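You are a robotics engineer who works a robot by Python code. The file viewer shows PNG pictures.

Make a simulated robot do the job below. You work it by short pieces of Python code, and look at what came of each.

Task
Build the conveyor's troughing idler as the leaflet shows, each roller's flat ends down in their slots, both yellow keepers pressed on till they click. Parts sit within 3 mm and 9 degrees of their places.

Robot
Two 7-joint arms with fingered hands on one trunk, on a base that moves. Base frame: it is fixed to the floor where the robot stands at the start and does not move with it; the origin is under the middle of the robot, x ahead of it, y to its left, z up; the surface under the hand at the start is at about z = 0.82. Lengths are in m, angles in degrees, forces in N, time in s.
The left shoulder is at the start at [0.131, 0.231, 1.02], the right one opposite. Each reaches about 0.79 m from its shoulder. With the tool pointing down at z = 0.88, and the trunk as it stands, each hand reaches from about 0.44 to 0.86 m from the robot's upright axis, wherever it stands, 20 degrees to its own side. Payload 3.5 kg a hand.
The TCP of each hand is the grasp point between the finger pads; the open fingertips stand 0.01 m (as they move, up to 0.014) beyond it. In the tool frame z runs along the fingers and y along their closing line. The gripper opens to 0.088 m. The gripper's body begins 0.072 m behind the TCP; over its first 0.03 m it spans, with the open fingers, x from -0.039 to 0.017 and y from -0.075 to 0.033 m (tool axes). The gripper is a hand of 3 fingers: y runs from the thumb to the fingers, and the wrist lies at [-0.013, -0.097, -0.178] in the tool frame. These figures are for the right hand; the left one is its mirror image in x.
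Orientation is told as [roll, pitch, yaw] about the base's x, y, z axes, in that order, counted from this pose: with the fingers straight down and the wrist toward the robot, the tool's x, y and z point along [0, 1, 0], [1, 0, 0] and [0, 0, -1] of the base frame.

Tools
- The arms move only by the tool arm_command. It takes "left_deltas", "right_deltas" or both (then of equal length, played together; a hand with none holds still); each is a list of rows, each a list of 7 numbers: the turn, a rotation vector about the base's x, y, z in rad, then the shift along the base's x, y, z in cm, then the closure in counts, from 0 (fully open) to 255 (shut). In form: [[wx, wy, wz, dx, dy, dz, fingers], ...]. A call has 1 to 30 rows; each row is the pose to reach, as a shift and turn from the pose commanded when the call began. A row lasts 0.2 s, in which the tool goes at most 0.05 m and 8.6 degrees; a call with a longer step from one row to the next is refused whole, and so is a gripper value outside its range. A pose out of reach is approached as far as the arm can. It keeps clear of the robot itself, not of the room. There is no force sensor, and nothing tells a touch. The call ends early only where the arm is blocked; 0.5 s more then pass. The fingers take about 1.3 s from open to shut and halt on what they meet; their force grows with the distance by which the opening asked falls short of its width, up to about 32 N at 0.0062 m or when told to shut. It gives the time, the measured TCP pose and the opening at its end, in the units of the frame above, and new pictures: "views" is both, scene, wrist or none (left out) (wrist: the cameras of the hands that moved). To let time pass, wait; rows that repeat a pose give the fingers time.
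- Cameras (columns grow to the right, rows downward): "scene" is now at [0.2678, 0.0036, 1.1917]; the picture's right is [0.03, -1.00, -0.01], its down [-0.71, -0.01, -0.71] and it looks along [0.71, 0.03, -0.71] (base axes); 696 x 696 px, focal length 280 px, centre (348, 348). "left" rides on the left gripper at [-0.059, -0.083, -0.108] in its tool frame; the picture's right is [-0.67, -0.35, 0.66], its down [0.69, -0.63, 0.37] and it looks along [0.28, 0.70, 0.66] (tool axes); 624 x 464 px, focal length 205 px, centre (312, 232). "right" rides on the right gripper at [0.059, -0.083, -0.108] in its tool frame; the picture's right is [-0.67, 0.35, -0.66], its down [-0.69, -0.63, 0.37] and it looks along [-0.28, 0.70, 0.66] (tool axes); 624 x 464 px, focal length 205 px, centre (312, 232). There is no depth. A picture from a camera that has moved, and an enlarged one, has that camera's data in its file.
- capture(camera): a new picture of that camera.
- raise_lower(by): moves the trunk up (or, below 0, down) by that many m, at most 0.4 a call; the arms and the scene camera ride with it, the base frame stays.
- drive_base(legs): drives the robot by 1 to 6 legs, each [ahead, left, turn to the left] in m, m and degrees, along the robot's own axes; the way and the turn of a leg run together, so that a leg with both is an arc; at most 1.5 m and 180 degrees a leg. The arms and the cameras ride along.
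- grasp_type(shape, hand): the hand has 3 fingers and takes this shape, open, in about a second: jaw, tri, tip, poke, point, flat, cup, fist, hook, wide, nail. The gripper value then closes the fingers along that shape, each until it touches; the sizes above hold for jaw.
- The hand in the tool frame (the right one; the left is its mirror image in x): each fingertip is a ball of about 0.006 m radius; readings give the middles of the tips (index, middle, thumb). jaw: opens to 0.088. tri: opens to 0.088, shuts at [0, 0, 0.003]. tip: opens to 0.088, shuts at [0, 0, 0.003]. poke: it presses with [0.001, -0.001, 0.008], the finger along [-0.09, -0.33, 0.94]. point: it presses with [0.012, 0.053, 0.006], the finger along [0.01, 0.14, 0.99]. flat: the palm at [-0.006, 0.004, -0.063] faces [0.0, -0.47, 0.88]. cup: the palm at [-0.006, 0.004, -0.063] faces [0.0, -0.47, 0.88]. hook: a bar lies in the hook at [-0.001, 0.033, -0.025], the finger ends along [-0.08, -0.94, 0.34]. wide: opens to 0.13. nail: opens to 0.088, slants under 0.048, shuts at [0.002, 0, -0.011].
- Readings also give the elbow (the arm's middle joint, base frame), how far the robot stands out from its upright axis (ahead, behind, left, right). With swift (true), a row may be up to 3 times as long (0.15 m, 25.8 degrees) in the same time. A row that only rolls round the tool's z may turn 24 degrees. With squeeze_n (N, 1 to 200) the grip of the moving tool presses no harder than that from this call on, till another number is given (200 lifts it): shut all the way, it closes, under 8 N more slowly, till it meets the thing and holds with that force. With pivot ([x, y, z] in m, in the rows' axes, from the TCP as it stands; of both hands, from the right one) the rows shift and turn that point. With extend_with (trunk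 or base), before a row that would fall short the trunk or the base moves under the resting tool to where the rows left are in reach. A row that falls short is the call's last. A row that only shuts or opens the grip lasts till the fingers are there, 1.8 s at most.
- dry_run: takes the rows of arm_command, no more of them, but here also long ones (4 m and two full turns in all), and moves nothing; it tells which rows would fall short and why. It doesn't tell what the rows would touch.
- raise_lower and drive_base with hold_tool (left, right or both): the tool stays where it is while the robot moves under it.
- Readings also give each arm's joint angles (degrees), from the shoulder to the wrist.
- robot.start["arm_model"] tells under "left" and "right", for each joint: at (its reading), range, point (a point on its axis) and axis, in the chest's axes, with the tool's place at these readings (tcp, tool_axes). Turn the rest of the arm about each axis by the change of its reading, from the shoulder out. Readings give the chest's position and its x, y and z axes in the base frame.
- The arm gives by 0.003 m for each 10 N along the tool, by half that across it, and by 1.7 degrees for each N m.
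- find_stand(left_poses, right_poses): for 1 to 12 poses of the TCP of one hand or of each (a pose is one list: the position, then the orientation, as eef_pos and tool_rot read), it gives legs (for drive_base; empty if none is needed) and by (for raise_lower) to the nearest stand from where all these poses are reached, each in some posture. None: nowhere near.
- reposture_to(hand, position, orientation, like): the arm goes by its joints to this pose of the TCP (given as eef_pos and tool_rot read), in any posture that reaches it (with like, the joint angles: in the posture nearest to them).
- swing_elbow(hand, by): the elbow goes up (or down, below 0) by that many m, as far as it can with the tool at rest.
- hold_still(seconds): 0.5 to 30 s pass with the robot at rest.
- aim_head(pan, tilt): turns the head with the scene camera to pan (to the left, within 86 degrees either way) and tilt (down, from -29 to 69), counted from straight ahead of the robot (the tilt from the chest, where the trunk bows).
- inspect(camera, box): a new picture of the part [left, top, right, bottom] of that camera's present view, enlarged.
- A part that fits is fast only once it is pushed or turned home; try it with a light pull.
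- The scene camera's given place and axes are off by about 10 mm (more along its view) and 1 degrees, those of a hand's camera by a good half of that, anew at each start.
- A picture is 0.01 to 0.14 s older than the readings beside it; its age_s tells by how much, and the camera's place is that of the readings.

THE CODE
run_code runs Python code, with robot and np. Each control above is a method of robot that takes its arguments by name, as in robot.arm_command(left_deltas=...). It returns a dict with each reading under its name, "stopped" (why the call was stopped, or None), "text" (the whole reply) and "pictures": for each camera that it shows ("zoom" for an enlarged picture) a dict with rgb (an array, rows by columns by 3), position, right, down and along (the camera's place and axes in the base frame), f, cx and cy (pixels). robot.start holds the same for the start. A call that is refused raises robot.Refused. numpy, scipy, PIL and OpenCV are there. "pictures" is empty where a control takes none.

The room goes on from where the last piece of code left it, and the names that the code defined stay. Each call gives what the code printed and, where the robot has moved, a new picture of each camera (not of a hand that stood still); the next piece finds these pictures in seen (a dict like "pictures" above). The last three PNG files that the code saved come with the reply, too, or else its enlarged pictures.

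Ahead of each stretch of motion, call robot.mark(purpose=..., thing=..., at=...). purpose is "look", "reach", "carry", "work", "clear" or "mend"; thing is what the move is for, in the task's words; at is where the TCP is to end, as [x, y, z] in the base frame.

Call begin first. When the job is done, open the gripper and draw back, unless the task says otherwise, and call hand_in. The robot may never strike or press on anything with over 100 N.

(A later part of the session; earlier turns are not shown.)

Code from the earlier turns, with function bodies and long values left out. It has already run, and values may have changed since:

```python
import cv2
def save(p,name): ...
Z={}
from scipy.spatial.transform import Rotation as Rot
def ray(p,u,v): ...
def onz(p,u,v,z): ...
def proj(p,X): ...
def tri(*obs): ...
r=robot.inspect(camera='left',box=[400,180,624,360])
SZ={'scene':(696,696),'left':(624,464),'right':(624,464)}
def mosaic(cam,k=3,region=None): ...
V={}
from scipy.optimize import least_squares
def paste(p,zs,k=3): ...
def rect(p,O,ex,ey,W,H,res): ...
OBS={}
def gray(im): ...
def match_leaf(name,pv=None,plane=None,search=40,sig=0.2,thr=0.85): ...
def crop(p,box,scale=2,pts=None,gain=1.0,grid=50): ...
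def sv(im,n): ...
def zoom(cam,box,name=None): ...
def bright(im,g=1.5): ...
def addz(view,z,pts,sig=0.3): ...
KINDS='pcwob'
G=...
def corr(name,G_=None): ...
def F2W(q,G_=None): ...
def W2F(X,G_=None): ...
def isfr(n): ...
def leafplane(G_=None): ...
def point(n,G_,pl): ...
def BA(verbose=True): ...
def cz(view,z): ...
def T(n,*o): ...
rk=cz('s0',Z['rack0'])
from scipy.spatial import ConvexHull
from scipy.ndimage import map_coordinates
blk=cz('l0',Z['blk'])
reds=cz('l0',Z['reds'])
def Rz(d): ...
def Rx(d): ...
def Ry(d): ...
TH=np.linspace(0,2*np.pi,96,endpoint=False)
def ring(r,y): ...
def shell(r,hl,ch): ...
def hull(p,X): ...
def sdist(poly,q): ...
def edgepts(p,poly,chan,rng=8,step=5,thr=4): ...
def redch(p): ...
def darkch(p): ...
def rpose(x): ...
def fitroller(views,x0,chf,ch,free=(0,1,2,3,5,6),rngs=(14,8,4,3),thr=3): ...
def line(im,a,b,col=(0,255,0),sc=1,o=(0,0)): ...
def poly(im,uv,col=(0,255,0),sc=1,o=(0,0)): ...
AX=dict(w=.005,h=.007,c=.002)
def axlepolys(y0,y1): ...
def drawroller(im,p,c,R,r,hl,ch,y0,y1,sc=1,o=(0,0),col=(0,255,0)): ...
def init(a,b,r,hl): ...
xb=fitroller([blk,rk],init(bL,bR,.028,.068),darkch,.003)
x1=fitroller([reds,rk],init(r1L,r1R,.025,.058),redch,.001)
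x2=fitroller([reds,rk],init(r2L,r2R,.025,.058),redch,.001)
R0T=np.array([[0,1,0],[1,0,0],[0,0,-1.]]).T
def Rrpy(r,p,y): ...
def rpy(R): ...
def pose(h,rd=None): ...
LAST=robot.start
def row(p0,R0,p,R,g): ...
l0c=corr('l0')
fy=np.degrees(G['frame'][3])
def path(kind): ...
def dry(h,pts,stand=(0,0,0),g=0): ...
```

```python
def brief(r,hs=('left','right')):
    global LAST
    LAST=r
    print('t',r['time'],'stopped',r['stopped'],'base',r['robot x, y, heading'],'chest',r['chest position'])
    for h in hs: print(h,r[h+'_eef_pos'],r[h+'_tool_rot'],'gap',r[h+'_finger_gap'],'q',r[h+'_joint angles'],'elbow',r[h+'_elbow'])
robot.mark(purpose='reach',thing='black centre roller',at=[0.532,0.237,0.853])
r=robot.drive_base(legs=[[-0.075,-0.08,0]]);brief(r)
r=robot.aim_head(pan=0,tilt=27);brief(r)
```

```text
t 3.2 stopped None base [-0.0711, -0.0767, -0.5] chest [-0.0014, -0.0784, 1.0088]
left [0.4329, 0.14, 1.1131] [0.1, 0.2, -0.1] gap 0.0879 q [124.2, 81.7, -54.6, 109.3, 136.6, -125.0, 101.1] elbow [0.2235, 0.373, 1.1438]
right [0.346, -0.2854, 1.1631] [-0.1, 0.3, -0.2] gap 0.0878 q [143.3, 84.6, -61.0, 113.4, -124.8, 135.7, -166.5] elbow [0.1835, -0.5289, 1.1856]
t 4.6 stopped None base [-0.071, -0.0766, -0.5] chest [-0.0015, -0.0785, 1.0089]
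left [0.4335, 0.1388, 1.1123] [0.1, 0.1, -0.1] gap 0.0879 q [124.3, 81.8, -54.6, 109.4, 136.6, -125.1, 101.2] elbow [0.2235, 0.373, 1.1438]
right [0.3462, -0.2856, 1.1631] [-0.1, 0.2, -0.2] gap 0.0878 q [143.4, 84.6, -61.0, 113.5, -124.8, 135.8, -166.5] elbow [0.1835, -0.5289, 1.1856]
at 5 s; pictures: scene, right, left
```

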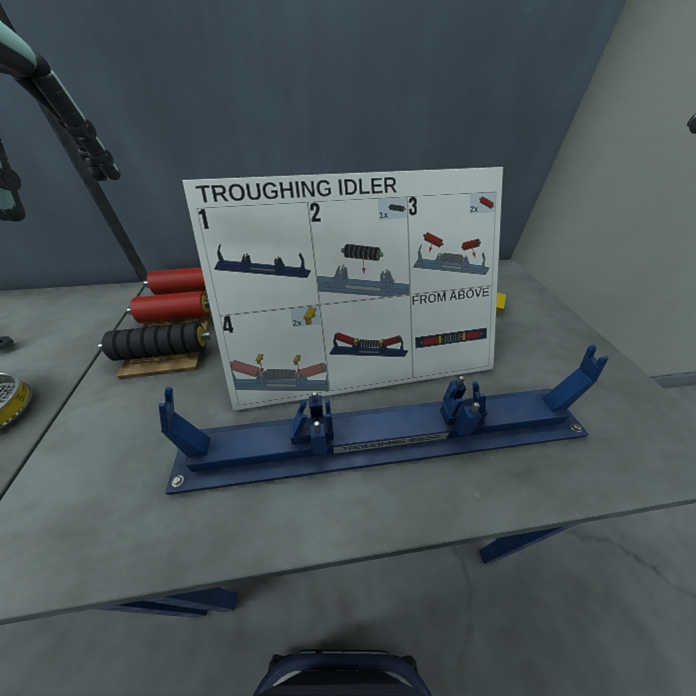

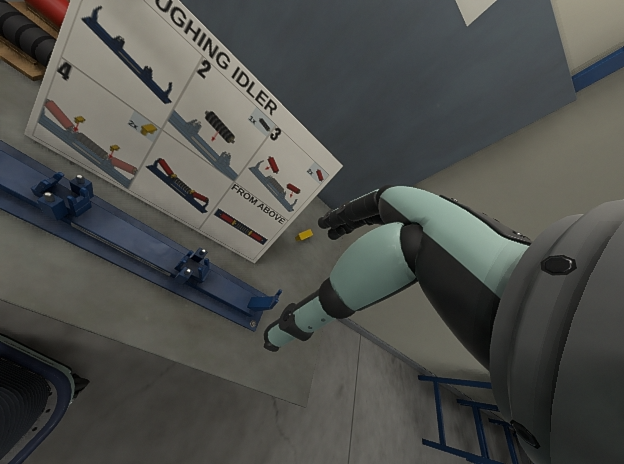

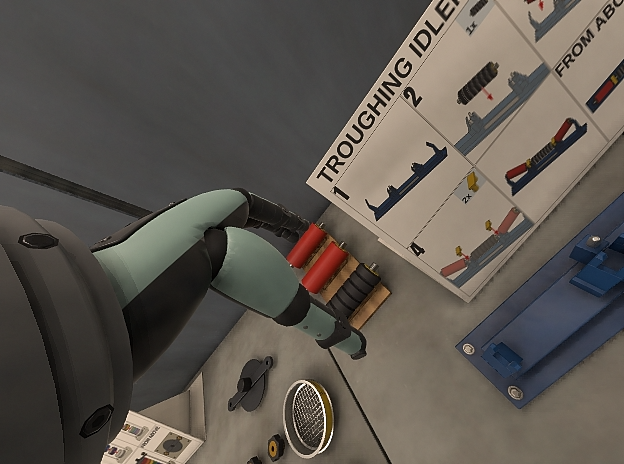

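```python
GRPID=1
def addview(name,cam,region=None,leaf=True):
    V[name]=mosaic(cam,3,region);V[name]['grp']=GRPID;V[name]['rd']=LAST
    if leaf: match_leaf(name,corr(name),leafplane())
FRN=[k+a+b for k in KINDS for a in 'LR' for b in 'BF']
def frpts(): return {n:point(n,G,None) for n in FRN}
addview('s2','scene',(80,150,630,510));addview('r1','right',(0,0,416,360));addview('l1','left',(208,0,624,464))
sd=BA()
def tiles(name,names=None,h=20,s=4,gain=1.5):
    p=corr(name);P_=frpts();out=[];H,W=p['rgb'].shape[:2]
    for n in names or FRN:
        u,v=proj(p,P_[n])
        if not(h<u<W-h and h<v<H-h) or (P_[n]-p['position'])@p['along']<0: continue
        im=crop(p,[int(u)-h,int(v)-h,int(u)+h,int(v)+h],s,pts=[(u,v)],gain=gain,grid=0);cv2.putText(im,n,(2,12),0,0.45,(255,255,0),1);out.append(im)
    while len(out)%5: out.append(np.zeros_like(out[0]))
    return np.vstack([np.hstack(out[i:i+5]) for i in range(0,len(out),5)])
sv(tiles('s2'),'a.png');sv(tiles('r1'),'b.png');sv(tiles('l1'),'c.png')
```

```text
s2 69 69
r1 63 63
l1 51 51
scene [-0.3  7.7  6.7] [ 1.49  0.08 -0.72] sd [1.7 2.6 2.2] [0.12 0.2  0.18]
left [-1.8 -0.1 -1.2] [ 0.44 -0.15 -0.08] sd [2.6 2.3 2.9] [0.18 0.16 0.18]
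right [ 0.6  1.7 -2.8] [-0.05 -0.25 -0.05] sd [2.7 2.1 2.2] [0.2  0.14 0.18]
l0 24 rms 0.34 dv [ 0.6 -0.  -0.3] [0.08 0.03 0.07] []
l1 51 rms 0.26 dv [-0.6  0.   0.3] [-0.04 -0.05 -0.07] []
r0 82 rms 0.25 dv [-0.4 -0.4  0.4] [ 0.02  0.06 -0.03] []
r1 63 rms 0.17 dv [ 0.4  0.4 -0.5] [-0.02 -0.08  0.03] []
s0 84 rms 0.44 dv [-0.3  0.  -0.2] [ 0.01 -0.   -0.01] []
s1 71 rms 0.46 dv [-0.5  0.2 -0. ] [0.   0.01 0.01] []
s2 69 rms 0.15 dv [ 0.8 -0.1  0.3] [ 0.03 -0.   -0.02] []
frame [ 0.3831 -0.1352  0.82  ] 8.24545929474196 sd [0.0024 0.0023 0.0001] 0.23898445219460104
{'p': [20.1, 92.0, 88.6], 'c': [9.5, 78.7, 84.8], 'w': [9.6, 103.4, 89.6], 'o': [9.7, 232.6, 136.6], 'b': [27.9, 263.0, 13.2]}
grp {1: array([-0.0006,  0.0012, -0.0004])}
at 5 s; pictures: a.png, b.png, c.png
```

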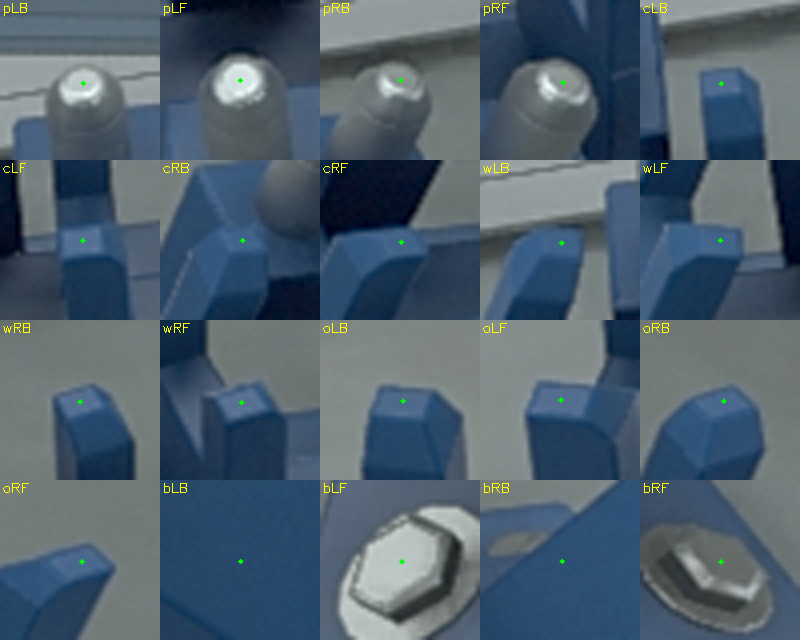

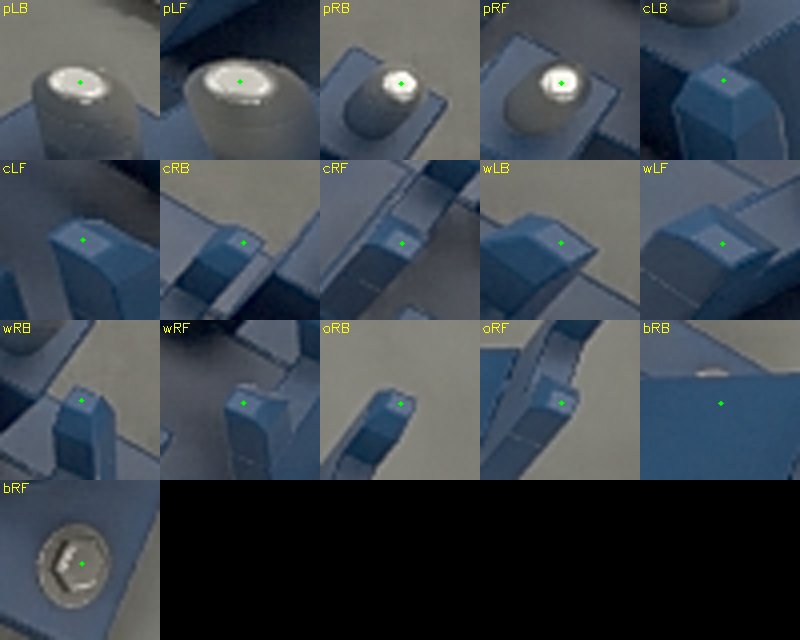

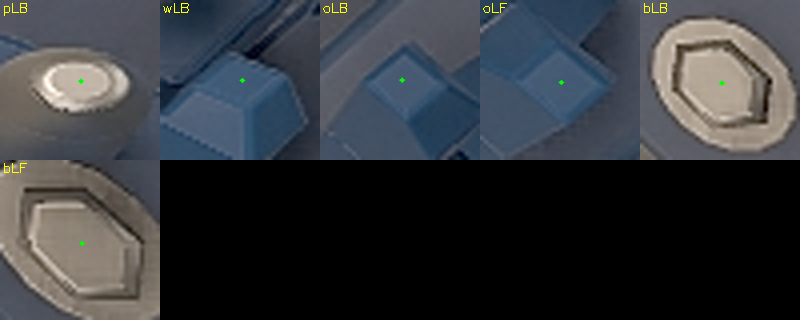

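```python
from scipy.interpolate import PchipInterpolator
def accept(name,offs,sig=0.3,s=4):
    p=corr(name);P_=frpts()
    for n,o in offs.items():
        uv=proj(p,P_[n])+np.array(o)/s;OBS.setdefault(n,{})[name]=(uv[0],uv[1],sig*p['k'])
z0=(0,0)
accept('s2',dict(pLB=(-3,-1),pLF=(-1,0),pRB=(-1,-1),pRF=(0,-1),cLB=(0,-1),cLF=(1,0),wRB=(-1,-1),wRF=z0,oLB=(-1,-1),oLF=(-5,0),oRB=(-1,0),oRF=(3,0),bLF=(-3,2)))
accept('r1',dict(pLB=(-3,0),pLF=(-1,-1),pRB=(-1,1),pRF=(0,-1),cLB=z0,cLF=(-2,0),cRB=(-1,1),cRF=(-1,0),wRB=(1,1),wRF=(0,1),oRB=z0,oRF=z0,bRF=(1,0)))
accept('l1',dict(pLB=(0,1),oLB=(3,4),oLF=(-2,1),bLB=(-5,-2),bLF=(1,4)))
sd=BA()
def W2R(p,R=None):
    "map frame -> frame of the readings at this stand"
    e=G['grp'].get(GRPID,np.zeros(3));Q=Rot.from_rotvec([0,0,e[2]]).as_matrix()
    q=Q.T@(np.array(p)-[e[0],e[1],0]);return q if R is None else (q,Q.T@R)
def R2W(p,R):
    e=G['grp'].get(GRPID,np.zeros(3));Q=Rot.from_rotvec([0,0,e[2]]).as_matrix();return Q@p+[e[0],e[1],0],Q@R
GR={'left':0,'right':0}
def plan(p0,R0,wps,g0,v=0.035,w=6.5,acc=0.012,vend=None):
    "wps: (p,R,g) in the readings' frame; smooth rows through them"
    K=np.array([[0]*6+[g0]]+[row(p0,R0,p,R,g) for p,R,g in wps],float)
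    d=np.diff(K,axis=0);L=np.maximum(np.maximum(np.linalg.norm(d[:,3:6],axis=1)/100,np.degrees(np.linalg.norm(d[:,:3],axis=1))*v/w),1e-4)
    u=np.r_[0,np.cumsum(L)];f=PchipInterpolator(u,K) if len(K)>2 else (lambda t:K[0]+np.outer(np.atleast_1d(t)/u[-1],K[1]-K[0]))
    uu=np.linspace(0,u[-1],800);Q=f(uu);d=np.diff(Q,axis=0)
    ds=np.maximum(np.maximum(np.linalg.norm(d[:,3:6],axis=1)/100,np.degrees(np.linalg.norm(d[:,:3],axis=1))*v/w),1e-8);s=np.r_[0,np.cumsum(ds)];sm=(s[1:]+s[:-1])/2
    vel=np.minimum(v,np.minimum(np.sqrt(2*acc*sm)+.002,np.sqrt(2*(vend or acc)*(s[-1]-sm))+.001))
    t=np.r_[0,np.cumsum(ds/vel)];n=int(np.ceil(t[-1]))
    rows=f(np.interp(np.arange(1,n+1)*t[-1]/n,t,uu));rows[:,6]=np.clip(np.round(rows[:,6]),0,255)
    return rows.tolist()
def go(h,wps,start=None,views='none',test=True,**kw):
    p0,R0=start or R2W(*pose(h));p0,R0=W2R(p0,R0)
    ex={k:kw.pop(k) for k in('squeeze_n',) if k in kw}
    rows=plan(p0,R0,[W2R(p,R)+(g,) for p,R,g in wps],GR[h],**kw)
    if test:
        t=robot.dry_run(**{h+'_deltas':rows})['text']
        if 'every row' not in t: print('NOT MOVED',t);return None
    r=robot.arm_command(**{h+'_deltas':rows},views=views,**ex);GR[h]=rows[-1][6]
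    print('rows',len(rows));brief(r,(h,));return r
blk=cz('l0',Z['blk']);reds=cz('l0',Z['reds']);rk=cz('s0',Z['rack0'])
xb=fitroller([blk,rk],xb,darkch,.003,rngs=(5,3));x1=fitroller([reds,rk],x1,redch,.001,rngs=(5,3));x2=fitroller([reds,rk],x2,redch,.001,rngs=(5,3))
Rg=Rrpy(0,0,10.5)
robot.mark(purpose='reach',thing='black centre roller',at=list(xb[:3]))
r=go('left',[(np.array([.485,.215,1.03]),Rrpy(0,0,7),25),(xb[:3]+[0,0,.055],Rg,40)])
```

```text
scene [-0.3  7.7  6.6] [ 1.46  0.11 -0.74] sd [1.7 2.6 2.2] [0.1  0.18 0.18]
left [-1.7 -0.1 -1.1] [ 0.43 -0.11 -0.08] sd [2.6 2.3 2.9] [0.17 0.13 0.17]
right [ 0.6  1.7 -2.9] [-0.09 -0.26 -0.08] sd [2.7 2.1 2.2] [0.18 0.13 0.17]
l0 24 rms 0.34 dv [ 0.6 -0.  -0.3] [0.08 0.04 0.07] []
l1 56 rms 0.27 dv [-0.6  0.   0.3] [-0.05 -0.04 -0.07] []
r0 82 rms 0.24 dv [-0.4 -0.4  0.4] [ 0.01  0.06 -0.04] []
r1 76 rms 0.18 dv [ 0.4  0.4 -0.5] [-0.02 -0.08  0.03] []
s0 84 rms 0.45 dv [-0.3  0.  -0.2] [-0.   -0.01 -0.01] []
s1 71 rms 0.46 dv [-0.5  0.2 -0.1] [0.01 0.02 0.  ] []
s2 82 rms 0.19 dv [ 0.7 -0.1  0.3] [ 0.04 -0.01 -0.02] []
frame [ 0.3829 -0.1354  0.82  ] 8.248517452561192 sd [0.0024 0.0023 0.0001] 0.23813079584547703
{'p': [20.0, 92.0, 88.7], 'c': [9.5, 78.7, 84.9], 'w': [9.6, 103.4, 89.7], 'o': [9.6, 232.6, 136.7], 'b': [28.1, 262.9, 13.5]}
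grp {1: array([-0.0006,  0.0012, -0.0003])}
[ 0.5315  0.2374  0.8552 10.4095  0.      0.025   0.0701] n [186, 204] med 0.23
[ 0.625   0.2546  0.8561 10.5052  0.      0.0246  0.0598] n [161, 174] med 0.27
[ 0.7192  0.2721  0.8555 10.6025  0.      0.0246  0.06  ] n [130, 152] med 0.26
rows 10
t 7.8 stopped None base [-0.071, -0.0766, -0.5] chest [-0.0015, -0.0782, 1.0089]
left [0.5308, 0.2351, 0.9136] [-0.4, 0.2, 10.2] gap 0.0756 q [87.5, 86.6, -53.6, 109.0, 96.6, -90.4, 84.5] elbow [0.2102, 0.4125, 1.0545]
at 8 s; pictures: scene, left
```

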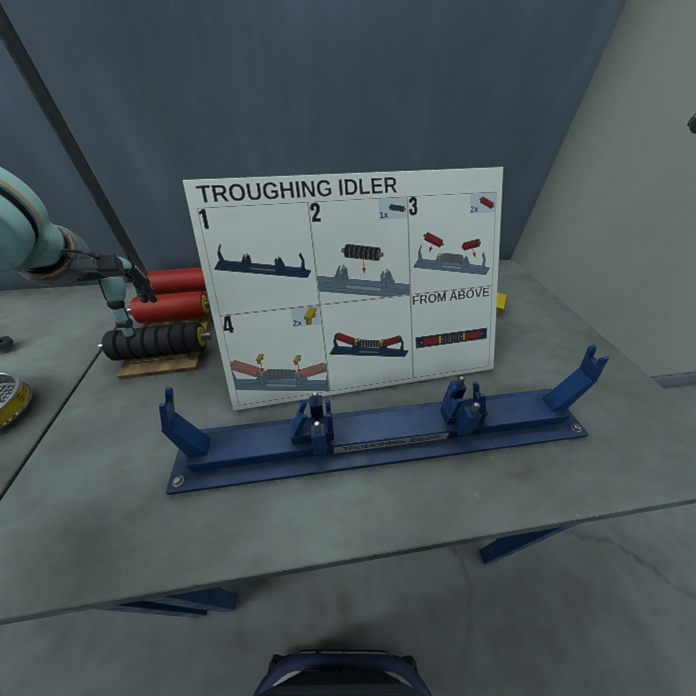

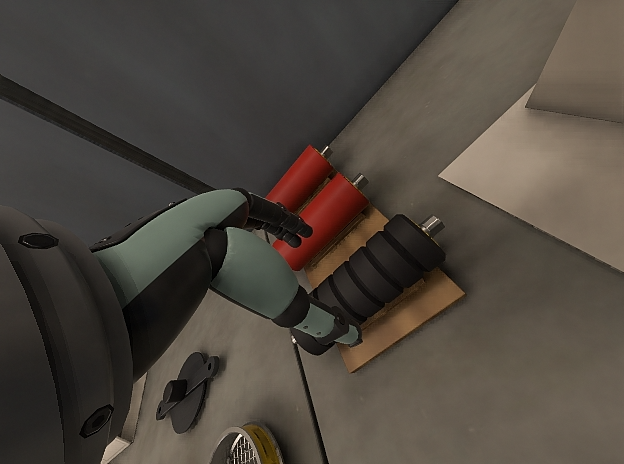

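```python
def cshot(cam,box):
    z=zoom(cam,box);z=dict(z,cam=cam,grp=GRPID);return corr(z)
def drawtips(im,p,h,sc=1,o=(0,0),rd=None):
    rd=rd or LAST;P_,R=R2W(*pose(h,rd))
    for t in rd[h+'_fingertips']:
        X=P_+R@t;uv=(proj(p,X)-o)*sc-.5;rr=.006*p['f']/np.linalg.norm(X-p['position'])*sc
        cv2.circle(im,tuple((uv*16).astype(int).tolist()),int(rr*16),(255,0,255),1,cv2.LINE_AA,4)
a=cshot('left',[250,190,470,354]);b=cshot('scene',[90,255,220,385])
for p,fn in((a,'a.png'),(b,'b.png')):
    im=crop(p,[0,0,700,700],1.5,gain=1.6,grid=0)
    drawroller(im,p,*rpose(xb),.025,.07,.003,.074,.085,1.5);drawtips(im,p,'left',1.5)
    for x in(x1,x2):drawroller(im,p,*rpose(x),.025,.06,.001,.064,.075,1.5)
    sv(im,fn)
print(LAST['left_fingertips']);print(a['position'],R2W(*pose('left')))
```

```text
[[-0.0057, 0.043, 0.0042], [0.0087, 0.0434, 0.0028], [-0.0003, -0.0443, 0.0035]]
[0.4589 0.1651 1.0221] (array([0.5303, 0.2361, 0.9136]), array([[-0.1768,  0.9842, -0.0022],
       [ 0.9842,  0.1768, -0.0075],
       [-0.007 , -0.0035, -1.    ]]))
at 8 s; pictures: a.png, b.png
```

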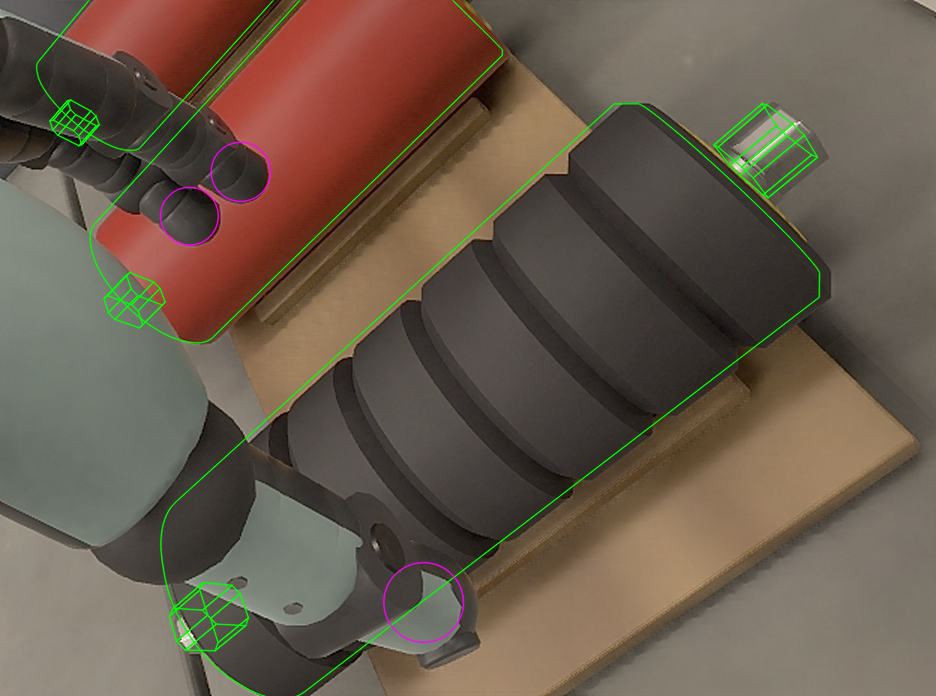

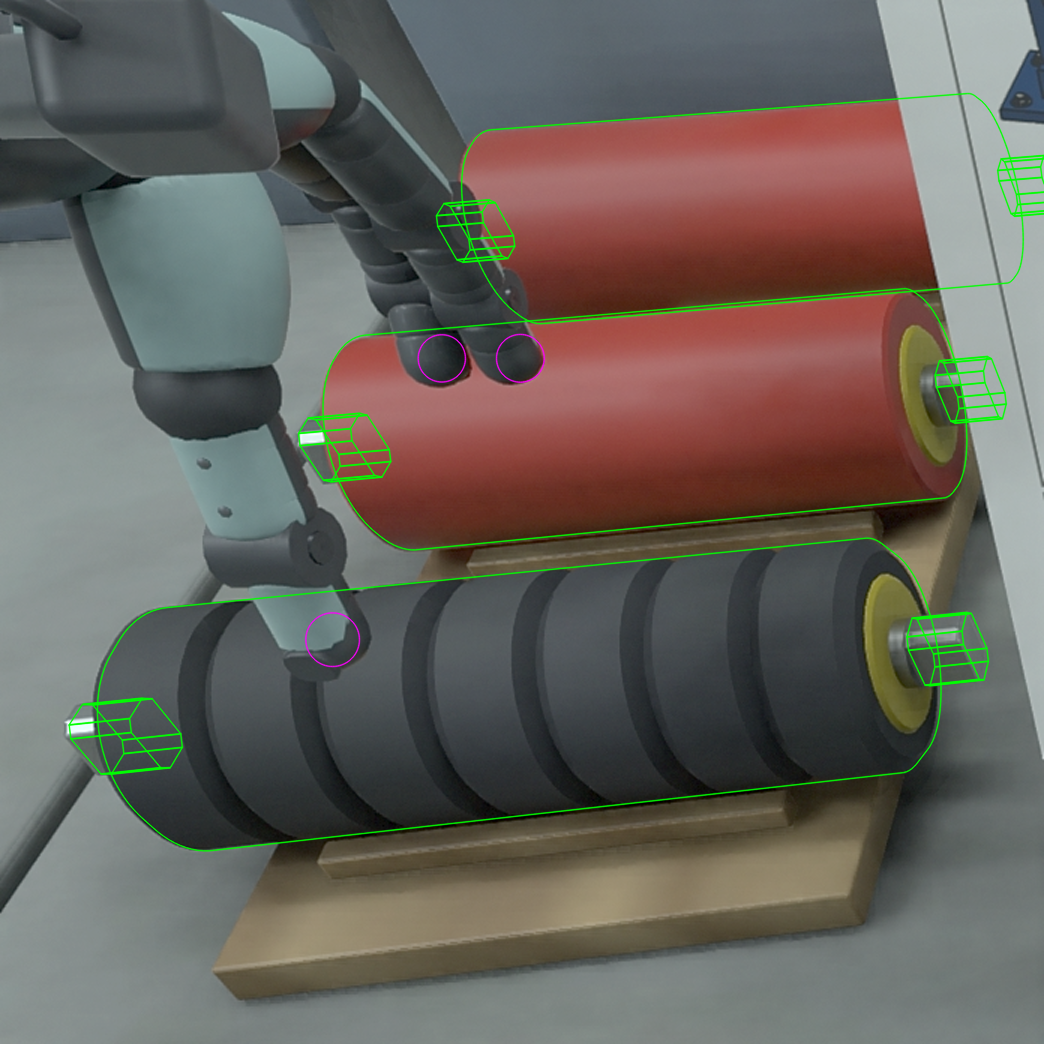

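```python
def moved(p,d,about=None):
    Q=Rot.from_rotvec(d[3:]).as_matrix();c=p['position'] if about is None else about
    q=dict(p);q.update(position=c+Q@(p['position']-c)+d[:3],right=Q@p['right'],down=Q@p['down'],along=Q@p['along']);return q
def locate(p,cyls,pts=(),about=None,rngs=(12,6,3),ps=(.002,.005)):
    d=np.zeros(6);chs={f:f(p) for f in{c[1] for c in cyls}}
    for rng in rngs:
        q=moved(p,d,about);E=[edgepts(q,hull(q,M),chs[f],rng,thr=3) for M,f in cyls]
        def fn(y):
            q=moved(p,y,about);k=max(.7,rng/6)
            e=np.concatenate([sdist(hull(q,M),e) for (M,f),e in zip(cyls,E)])/k
            e=np.sign(e)*np.sqrt(np.log1p(e**2))*0.5
            return np.concatenate([e]+[(proj(q,X)-uv)/1.0 for X,uv in pts]+[y/np.repeat(ps,3)])
        s=least_squares(fn,d,x_scale=1e-3);d=s.x
    print('shift mm',np.round(d[:3]*1e3,1),'turn',np.round(np.degrees(d[3:]),2),'sd',np.round(np.sqrt(np.diag(np.linalg.inv(s.jac.T@s.jac)))[:3]*1e3,1));return d
def cylm(x,ch): c,R=rpose(x);return c+shell(x[5],x[6],ch)@R.T
Pt,Rt=R2W(*pose('left'))
d=locate(a,[(cylm(xb,.003),darkch),(cylm(x1,.001),redch),(cylm(x2,.001),redch)],[(G['free']['rackFR'],np.array([917,441])/1.5)],about=Pt)
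a2=moved(a,d,Pt)
im=crop(a2,[0,0,700,700],1.5,gain=1.6,grid=0);drawroller(im,a2,*rpose(xb),.025,.07,.003,.074,.085,1.5)
for x in(x1,x2):drawroller(im,a2,*rpose(x),.025,.06,.001,.064,.075,1.5)
sv(im,'a.png')
for t,ua,ub in zip(LAST['left_fingertips'],[(239,171),(190,213)],[(519,358),(441,361)]):
    X,e=tri((a2,ua[0]/1.5,ua[1]/1.5),(b,ub[0]/1.5,ub[1]/1.5));print(X,Pt+Rt@t,(X-Pt-Rt@t)*1e3,e)
```

```text
shift mm [0.9 1.3 0.1] turn [-0.01 -0.05 -0.  ] sd [0.1 0.1 0.1]
[0.5781 0.2418 0.9064] [0.5736 0.2381 0.9093] [ 4.4691  3.7618 -2.9308] [array([0. , 0.5]), array([ 0.4, -0.4])]
[0.577  0.2569 0.9064] [0.5715 0.2523 0.9106] [ 5.5046  4.6291 -4.1623] [array([-0.2,  1.6]), array([ 1.5, -1. ])]
at 8 s; pictures: a.png
```

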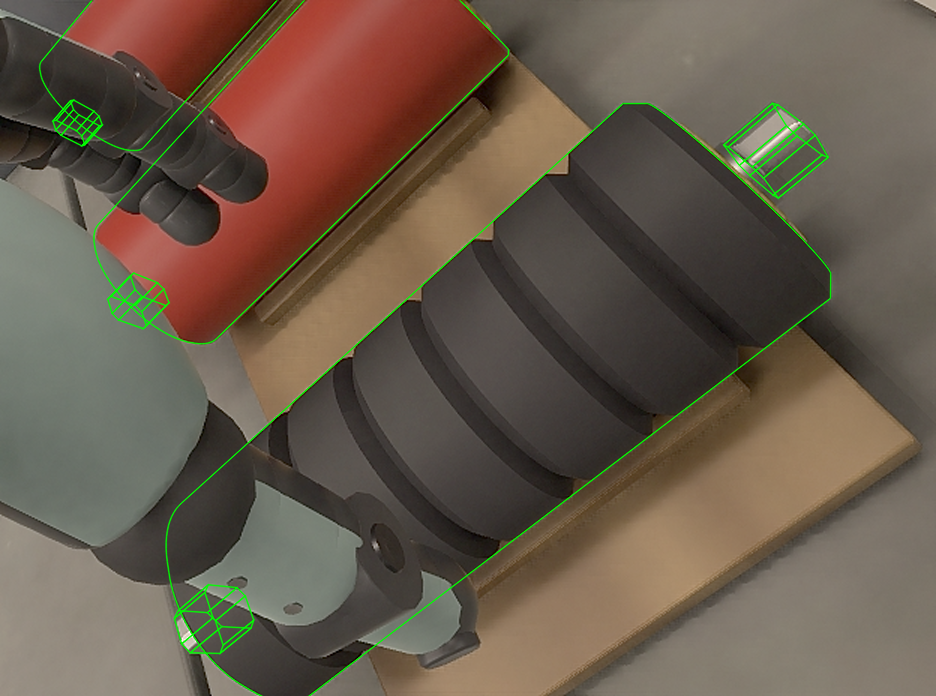

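```python
for n in('s0','s1','r0','l0'): V[n]['rd']=robot.start
def tool_of(hv,H=None):
    "true tool pose at a hand view, from its adjusted camera"
    H=H or G;p=V[hv];h=p['cam'];q=corr(hv,dict(H,mount={c:np.zeros(6) for c in SZ}))
    Rc=np.stack([q['right'],q['down'],q['along']],1);t,Rtc=TC[h];Rt=Rc@Rtc.T;return q['position']-Rt@t,Rt
TC={}
for h,ns in(('left',('l0','l1')),('right',('r0','r1'))):
    p=V[ns[1]];P_,R=pose(h,p['rd']);Rc=np.stack([p['right'],p['down'],p['along']],1);U,_,Vt=np.linalg.svd(R.T@Rc);TC[h]=(R.T@(p['position']-P_),U@Vt);print(h,TC[h][0],TC[h][1].T)
out=[]
PAIRS=[('l0','l0'),('l0','s0'),('l1','s2'),('r0','r0'),('r0','s1')]
for hv,v in PAIRS:
    P_,R=tool_of(hv);p=corr(v);tips=np.array(V[hv]['rd'][V[hv]['cam']+'_fingertips']);X=P_+tips[:2]@R.T;uv=proj(p,X);c=uv.mean(0).astype(int);o=c-60
    im=crop(p,[*o,*(c+60)],4,gain=2.0,grid=0)
    for x,u in zip(X,uv):
        cv2.circle(im,tuple((((u-o)*4-.5)*16).astype(int).tolist()),int(16*4*.006*p['f']/((x-p['position'])@p['along'])),(255,0,255),1,cv2.LINE_AA,4)
    cv2.putText(im,v,(4,16),0,.6,(255,255,0),1);out.append(im)
out.append(out[0]*0)
sv(np.vstack([np.hstack(out[:3]),np.hstack(out[3:])]),'a.png')
```

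```text
left [-0.0584 -0.0831 -0.1085] [[-0.6701 -0.3495  0.6548]
 [ 0.6862 -0.6281  0.3669]
 [ 0.2831  0.6952  0.6607]]
right [ 0.0595 -0.0821 -0.1079] [[-0.6708  0.3483 -0.6548]
 [-0.6847 -0.6302  0.3662]
 [-0.2851  0.6939  0.6612]]
at 8 s; pictures: a.png
```

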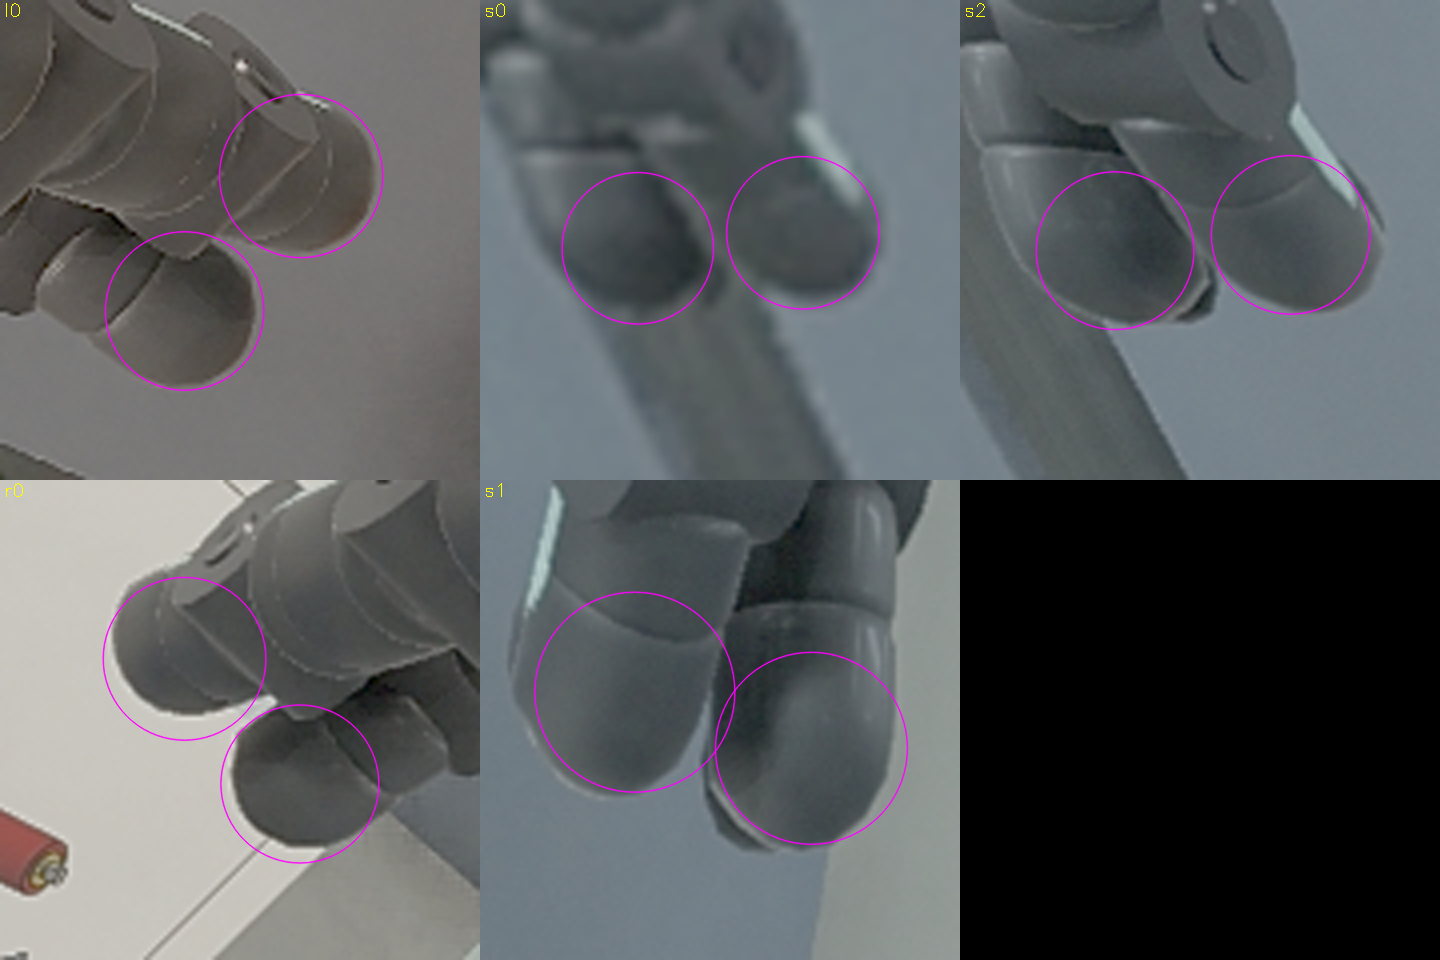

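```python
TC['left']=(np.array([-.059,-.0827,-.1082]),TC['left'][1]);TC['right']=(np.array([.059,-.0827,-.1082]),TC['right'][1])
TOFF={('l0','l0'):[(-3,0),(-3,-2)],('l0','s0'):[(-2,-2),(0,-5)],('l1','s2'):[(8,-2),(5,-2)],('r0','r0'):[(5,-15),(5,-12)],('r0','s1'):[(-18,5),(-12,2)]}
TOBS=[]
for (hv,v),o in TOFF.items():
    h=V[hv]['cam'];P_,R=tool_of(hv);p=corr(v);tips=np.array(V[hv]['rd'][h+'_fingertips'])[:2];X=P_+tips@R.T
    nom=np.array([[.0054,.0493,.0018],[-.0088,.0502,.003]])*[1 if h=='right' else -1,1,1]
    TOBS.append((hv,v,nom,proj(p,X)+np.array(o)/4,.0008*p['f']/((X[0]-p['position'])@p['along'])))
def tipres(H):
    out=[]
    for hv,v,t,uv,s in TOBS:
        P_,R=tool_of(hv,H);out.append(((proj(corr(v,H),P_+t@R.T)-uv)/s).ravel())
    return np.concatenate(out)
EXTRA=[tipres]
sd=BA();print(tipres(G).round(1))
blk=cz('l0',Z['blk']);reds=cz('l0',Z['reds']);rk=cz('s0',Z['rack0'])
xb=fitroller([blk,rk],xb,darkch,.003,rngs=(5,3));x1=fitroller([reds,rk],x1,redch,.001,rngs=(5,3));x2=fitroller([reds,rk],x2,redch,.001,rngs=(5,3))
a=cshot('left',[250,190,470,354]);Pt,Rt=R2W(*pose('left'))
d=locate(a,[(cylm(xb,.003),darkch),(cylm(x1,.001),redch),(cylm(x2,.001),redch)],[(G['free']['rackFR'],np.array([917,441])/1.5)],about=Pt)
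def tool_from_cam(q,h):
    "tool pose from a mount-corrected, located camera"
    m=G['mount'][h];Rc=np.stack([q['right'],q['down'],q['along']],1)@Rot.from_rotvec(m[3:]).as_matrix().T;pos=q['position']-Rc@m[:3]
    t,Rtc=TC[h];Rt=Rc@Rtc.T;return pos-Rt@t,Rt
Pc,Rc=tool_from_cam(moved(a,d,Pt),'left');print(Pc,rpy(Rc),Pt,rpy(Rt))
```

```text
scene [-0.3  8.3  5.9] [ 1.46  0.13 -0.74] sd [1.  0.8 0.8] [0.1  0.12 0.11]
left [-1.4  0.5 -1.8] [ 0.42 -0.09 -0.09] sd [0.7 0.5 0.7] [0.11 0.11 0.12]
right [ 0.3  2.1 -3.7] [-0.1  -0.24 -0.08] sd [0.7 0.5 0.8] [0.12 0.11 0.12]
l0 24 rms 0.34 dv [ 0.6 -0.  -0.3] [0.09 0.02 0.07] []
l1 56 rms 0.27 dv [-0.7 -0.   0.2] [-0.04 -0.05 -0.07] []
r0 82 rms 0.24 dv [-0.4 -0.4  0.5] [ 0.01  0.05 -0.04] []
r1 76 rms 0.18 dv [ 0.4  0.4 -0.5] [-0.02 -0.09  0.03] []
s0 84 rms 0.45 dv [-0.5  0.  -0.2] [-0.   -0.01 -0.  ] []
s1 71 rms 0.46 dv [-0.1  0.2 -0. ] [0.01 0.03 0.  ] []
s2 82 rms 0.19 dv [ 0.6 -0.1  0.2] [ 0.04 -0.01 -0.02] []
frame [ 0.3819 -0.1352  0.82  ] 8.238665668142401 sd [0.0008 0.0007 0.0001] 0.13302028585138462
{'p': [20.0, 92.0, 89.0], 'c': [9.5, 78.6, 85.2], 'w': [9.6, 103.3, 90.0], 'o': [9.6, 232.5, 137.0], 'b': [28.1, 262.8, 13.9]}
grp {1: array([-0.0005,  0.0013, -0.0004])}
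[-0.1  0.  -0.1 -0.3  0.1  0.3  0.3  0.2 -0.7  0.3  0.  -0.  -0.1  0.1 -0.1  0.2  0.2 -0.6  0.  -0.1]
[ 0.5305  0.2373  0.8554 10.3995  0.      0.025   0.0701] n [186, 206] med 0.29
[ 0.624   0.2545  0.8563 10.4928  0.      0.0246  0.0598] n [161, 174] med 0.27
[ 0.7183  0.2721  0.8556 10.5972  0.      0.0246  0.06  ] n [132, 152] med 0.24
shift mm [0.8 1.4 0.3] turn [-0.01 -0.06 -0.  ] sd [0.1 0.1 0.1]
[0.5308 0.2384 0.9119] [-0.2116  0.0722 10.2915] [0.5304 0.2362 0.9136] [-0.4     0.2    10.1766]
at 8 s; pictures: 138_zoom.png
```

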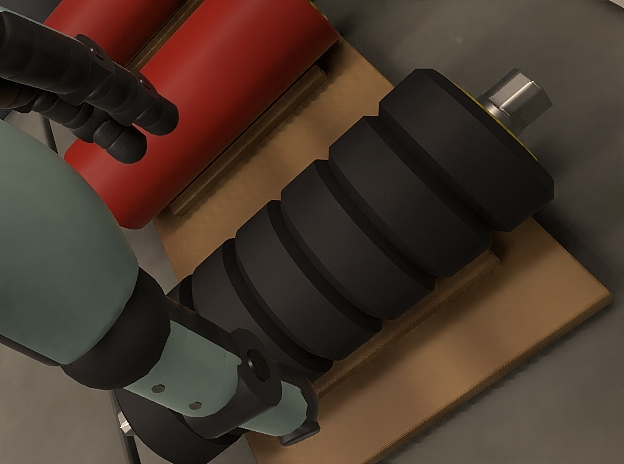

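```python
Rg=Rrpy(0,0,10.45);pg=xb[:3]+Rg@[-.001,0,.001]
r=go('left',[(pg,Rg,40)],start=(Pc,Rc),v=0.025,acc=0.008)
def grip(h,g,**kw):
    r=robot.arm_command(**{h+'_deltas':[[0,0,0,0,0,0,g]]},views='none',**kw);GR[h]=g;brief(r,(h,));print(r[h+'_fingertips']);return r
print(pg)
r=grip('left',255)
```

```text
rows 5
t 9.0 stopped None base [-0.071, -0.0766, -0.5] chest [-0.0014, -0.0782, 1.0089]
left [0.5307, 0.2333, 0.8545] [0.3, 0.2, 10.8] gap 0.0756 q [80.8, 85.0, -55.5, 111.3, 87.1, -84.5, 87.2] elbow [0.2112, 0.4165, 1.0341]
[0.5307 0.2364 0.8544]
t 11.7 stopped None base [-0.071, -0.0766, -0.5] chest [-0.0014, -0.0781, 1.0089]
left [0.5293, 0.2338, 0.8525] [0.3, 0.2, 10.8] gap 0.0373 q [80.8, 85.0, -55.6, 111.4, 87.0, -84.6, 87.3] elbow [0.2116, 0.4171, 1.0309]
[[-0.0044, 0.0295, 0.0035], [0.0094, 0.03, 0.0031], [0.0, -0.0255, 0.0031]]
at 12 s; pictures: scene, left
```

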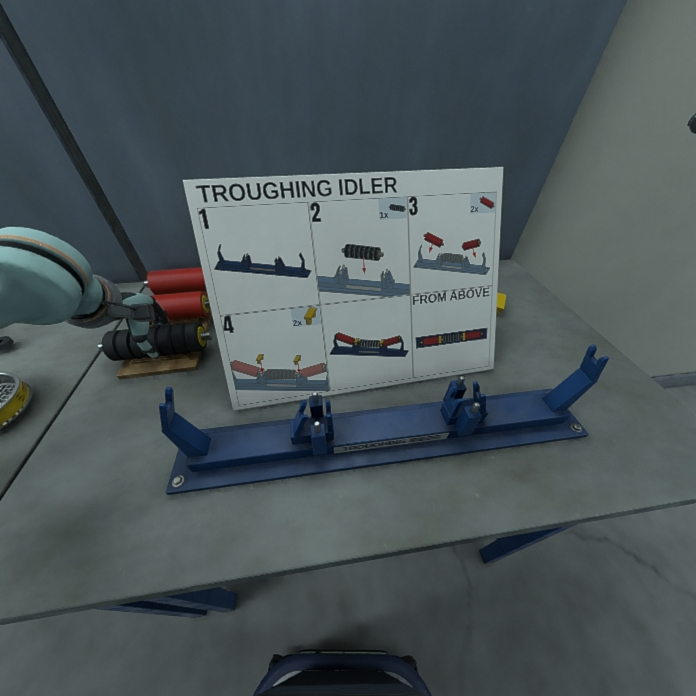

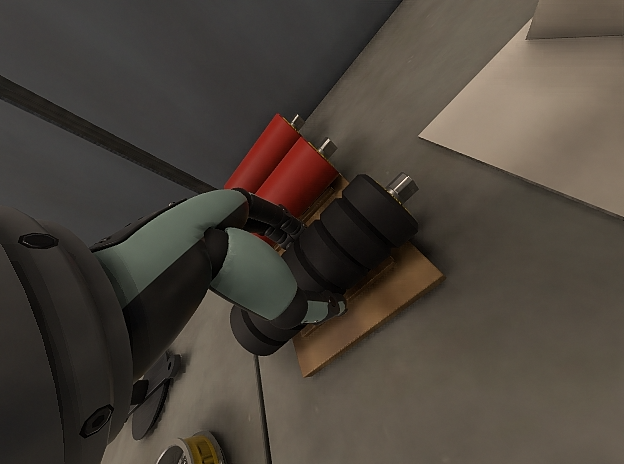

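```python
a=cshot('left',[200,140,470,380]);b=cshot('scene',[95,275,215,395])
Pt,Rt=R2W(*pose('left'))
d=locate(a,[(cylm(x1,.001),redch),(cylm(x2,.001),redch)],about=Pt,rngs=(6,3));a=moved(a,d,Pt)
Pc,Rc=tool_from_cam(a,'left');print(Pc,rpy(Rc))
xh=fitroller([a,b],xb,darkch,.003,free=(0,1,2,3,4),rngs=(14,8,4,3))
for p,fn in((a,'a.png'),(b,'b.png')):
    im=crop(p,[0,0,700,700],1.5,gain=1.8,grid=0)
    drawroller(im,p,*rpose(xh),.025,.07,.003,.074,.085,1.5);drawtips(im,p,'left',1.5)
    sv(im,fn)
print('in tool',Rc.T@(xh[:3]-Pc))
```

```text
shift mm [1.  0.5 0.6] turn [-0.02  0.1   0.09] sd [0.9 0.5 0.9]
[0.5295 0.2361 0.8534] [ 0.2956  0.255  10.8721]
[ 0.5266  0.2357  0.8581  7.4574 -2.1333  0.025   0.0701] n [108, 155] med 0.57
in tool [ 0.0002 -0.0029 -0.0047]
at 12 s; pictures: a.png, b.png
```

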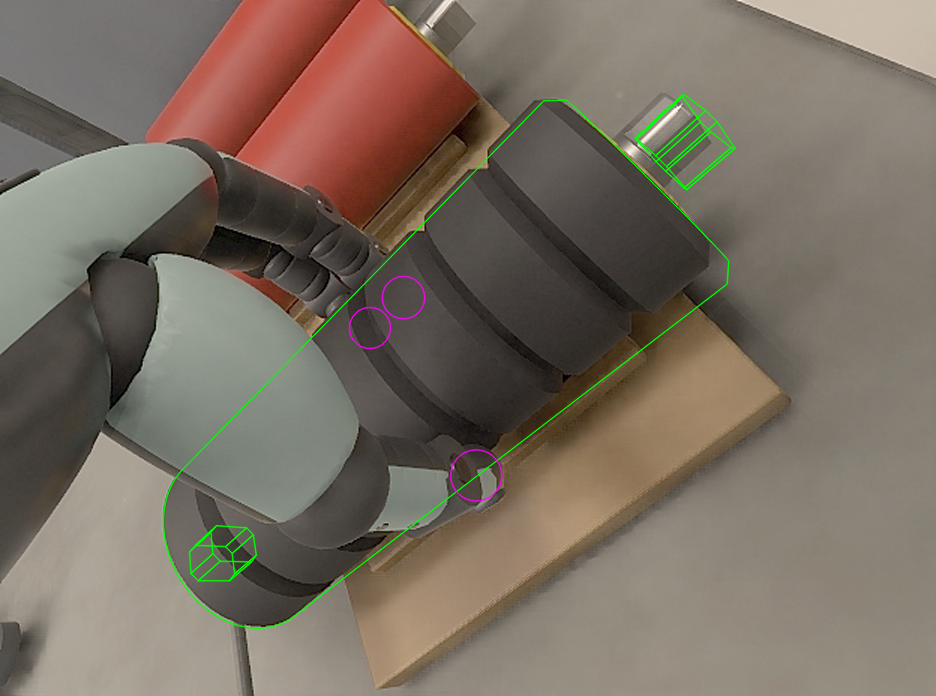

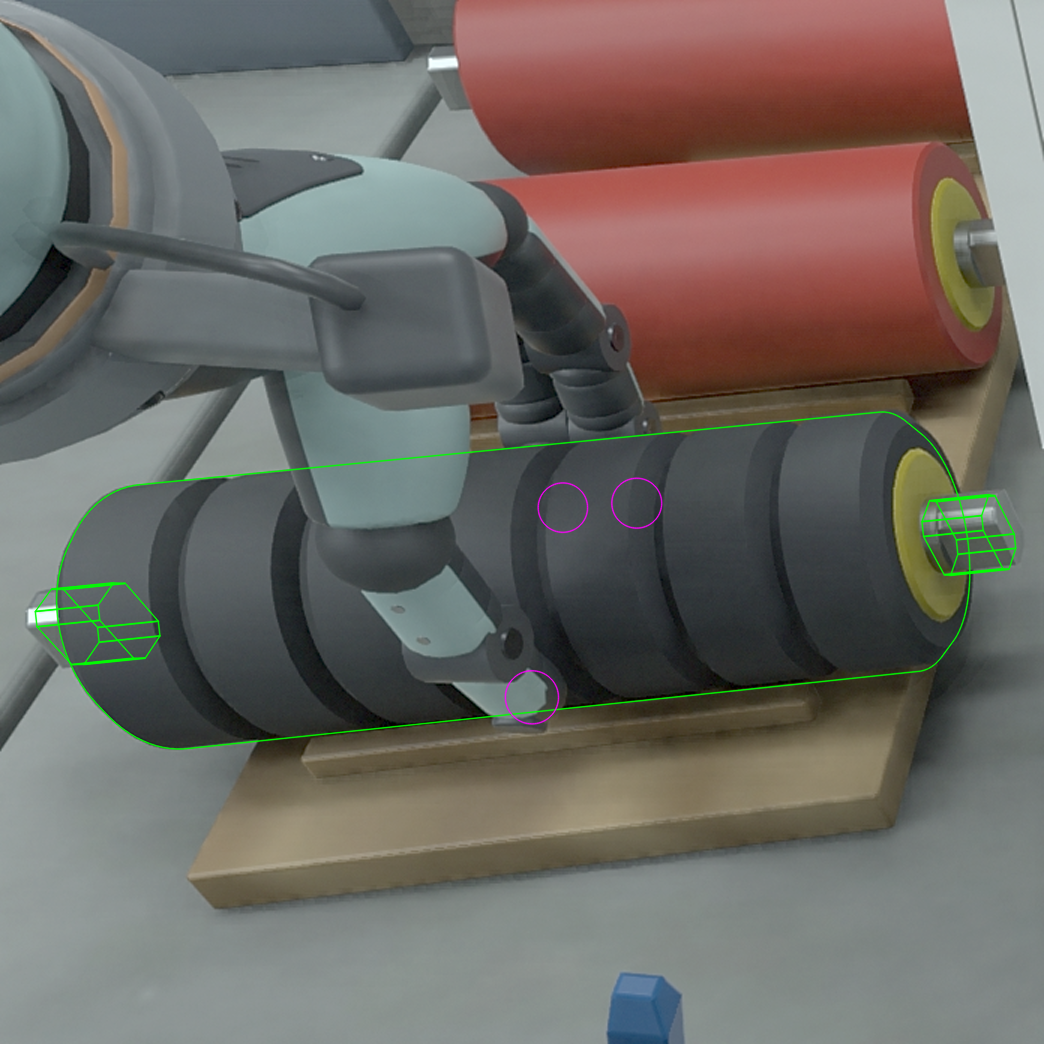

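```python
def darkch(p):
    im=cv2.GaussianBlur(p['rgb'].astype(np.float32),(0,0),0.8);m=im.mean(-1)
    return -np.clip(m,0,70)*0.5-np.clip(60*(im[...,0]-im[...,2])/(m+10),10,30)*(p['cam']=='left')-np.clip(60*(im[...,0]-im[...,2])/(m+10),-5,15)*(p['cam']!='left')
x0=xb.copy();x0[2]+=.002
xh=fitroller([a,b],x0,darkch,.003,free=(0,1,2,3,4),rngs=(10,6,4,3))
for p,fn in((a,'a.png'),):
    im=crop(p,[0,0,700,700],1.5,gain=1.8,grid=0)
    drawroller(im,p,*rpose(xh),.025,.07,.003,.074,.085,1.5);drawtips(im,p,'left',1.5)
    sv(im,fn)
print('in tool',Rc.T@(xh[:3]-Pc))
```

```text
[ 0.5309  0.2385  0.8545 10.7504  0.2229  0.025   0.0701] n [106, 213] med 0.34
in tool [ 0.002   0.0018 -0.001 ]
at 12 s; pictures: a.png
```

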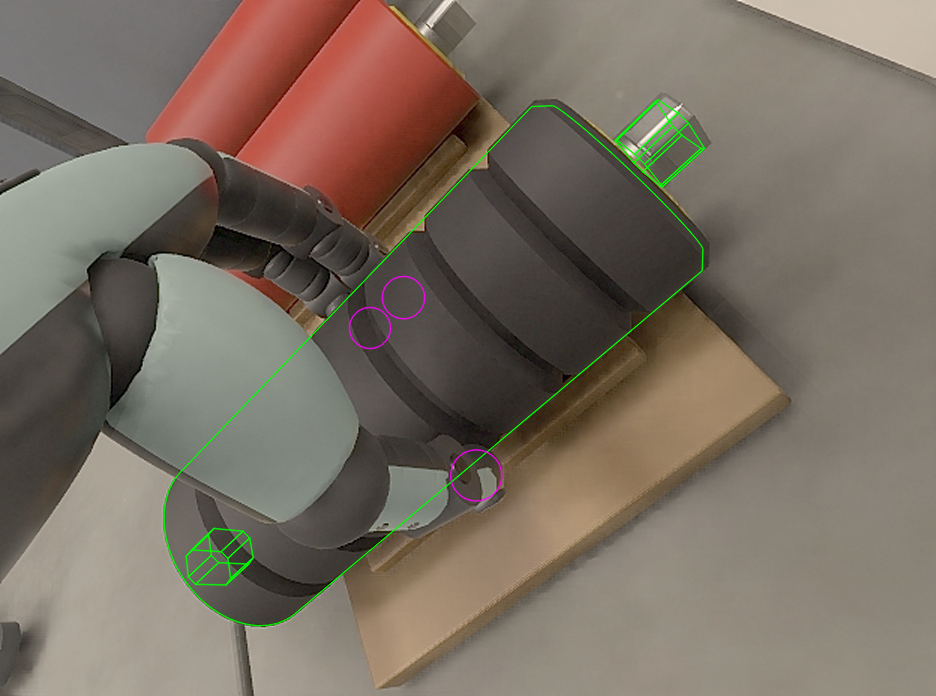

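```python
def seg(a,b,r,n=8): return [(np.array(a)+(np.array(b)-np.array(a))*t,r) for t in np.linspace(0,1,n)]
def handsph(h,g):
    S=seg((0,-g-.006,.003),(0,-g-.008,-.03),.009,4)+seg((0,-g-.008,-.03),(0,-.04,-.075),.016,4)
    for x in(-.006,.009): S+=seg((x,g+.006,.003),(x,g+.008,-.035),.008,5)+seg((x,g+.008,-.035),(x,.02,-.075),.01,4)
    S+=seg((.01,-.01,-.085),(.013,-.05,-.12),.03,4)+seg((.013,-.06,-.135),(.013,-.097,-.178),.05,3)+[(np.array([-.062,-.09,-.115]),.028)]
    m=np.array([1 if h=='left' else -1,1,1]);return [(c*m,r) for c,r in S]
def boxd(X,c,R,hs):
    q=np.abs((X-c)@R)-hs;return np.linalg.norm(np.maximum(q,0),axis=-1)+np.minimum(q.max(-1),0)
def obstacles():
    pl=leafplane();n=np.cross(pl['ex'],pl['ey']);Rf=Rz(np.degrees(G['frame'][3]))
    ob=dict(leaf=(pl['O']+pl['ex']*.233+pl['ey']*.168,np.stack([pl['ex'],pl['ey'],n],1),np.array([.213,.152,.003])),
      table=(np.array([.55,0,.80]),Rf,np.array([.3,.6,.02])),wall=(np.array([.8047+.05,.21,1.2]),Rz(8.2),np.array([.05,1,.5])),
      beam=(F2W([0,0,.0155]),Rf,np.array([.02,.25,.0155])))
    for s,nm in((1,'L'),(-1,'R')):
        ob['outer'+nm]=(F2W([0,s*.238,.084]),Rf,np.array([.012,.012,.054]));ob['inner'+nm]=(F2W([0,s*.097,.06]),Rf,np.array([.028,.022,.03]))
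    return ob
def clear(h,start,wps,g=.025,held=None,skip=0,**kw):
    rows=np.array(plan(*start,wps,0,v=.012,w=2,acc=1));S=handsph(h,g)+(held or []);C=np.array([c for c,r in S]);rr=np.array([r for c,r in S]);ob=obstacles();out={}
    for k,rw in enumerate(rows):
        R=Rot.from_rotvec(rw[:3]).as_matrix()@start[1];X=start[0]+rw[3:6]/100+C@R.T
        for n,o in ob.items():
            dd=boxd(X,*o)-rr;j=dd.argmin()
            if n not in out or dd[j]<out[n][0]: out[n]=(round(dd[j],3),k,int(j))
    print(len(rows),{n:v for n,v in out.items() if v[0]<.06})
fy=np.degrees(G['frame'][3]);Rf=Rz(fy)
held=seg((-.048,0,0),(.048,0,0),.026)+seg((-.078,0,0),(.078,0,0),.008)+seg((-.06,.015,.0),(.06,.015,0),.012)+seg((-.06,0,.015),(.06,0,.015),.012)
# roller pose in the tool
cT=np.array([.0012,.0015,-.0015])
Rp=Rrpy(0,0,fy);ph=F2W([0,0,.099])-Rp@cT
wps=[(Pc+[-.004,0,.05],Rc,255),(np.array([.455,.215,.975]),Rrpy(0,0,10),255),(np.array([.395,.12,1.003]),Rrpy(0,0,9),255),(np.array([.378,-.03,.995]),Rp,255),(ph+[0,.012,.04],Rp,255),(ph,Rp,255)]
clear('left',(Pc,Rc),wps,held=held)
rows=plan(*W2R(Pc,Rc),[W2R(p,R)+(g,) for p,R,g in wps],255);print(len(rows),robot.dry_run(left_deltas=rows)['text'])
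```

```text
48 {'leaf': (np.float64(0.034), 11, 42), 'table': (np.float64(0.018), 0, 58), 'beam': (np.float64(0.04), 47, 58), 'outerL': (np.float64(0.017), 30, 65), 'innerL': (np.float64(-0.0), 47, 49), 'innerR': (np.float64(-0.0), 47, 42)}
19 every row is in reach
left fingertips at the last pose, as now bent (base frame): [[0.411, -0.139, 0.916], [0.41, -0.125, 0.916], [0.356, -0.142, 0.916]]
at 12 s; pictures: scene
```

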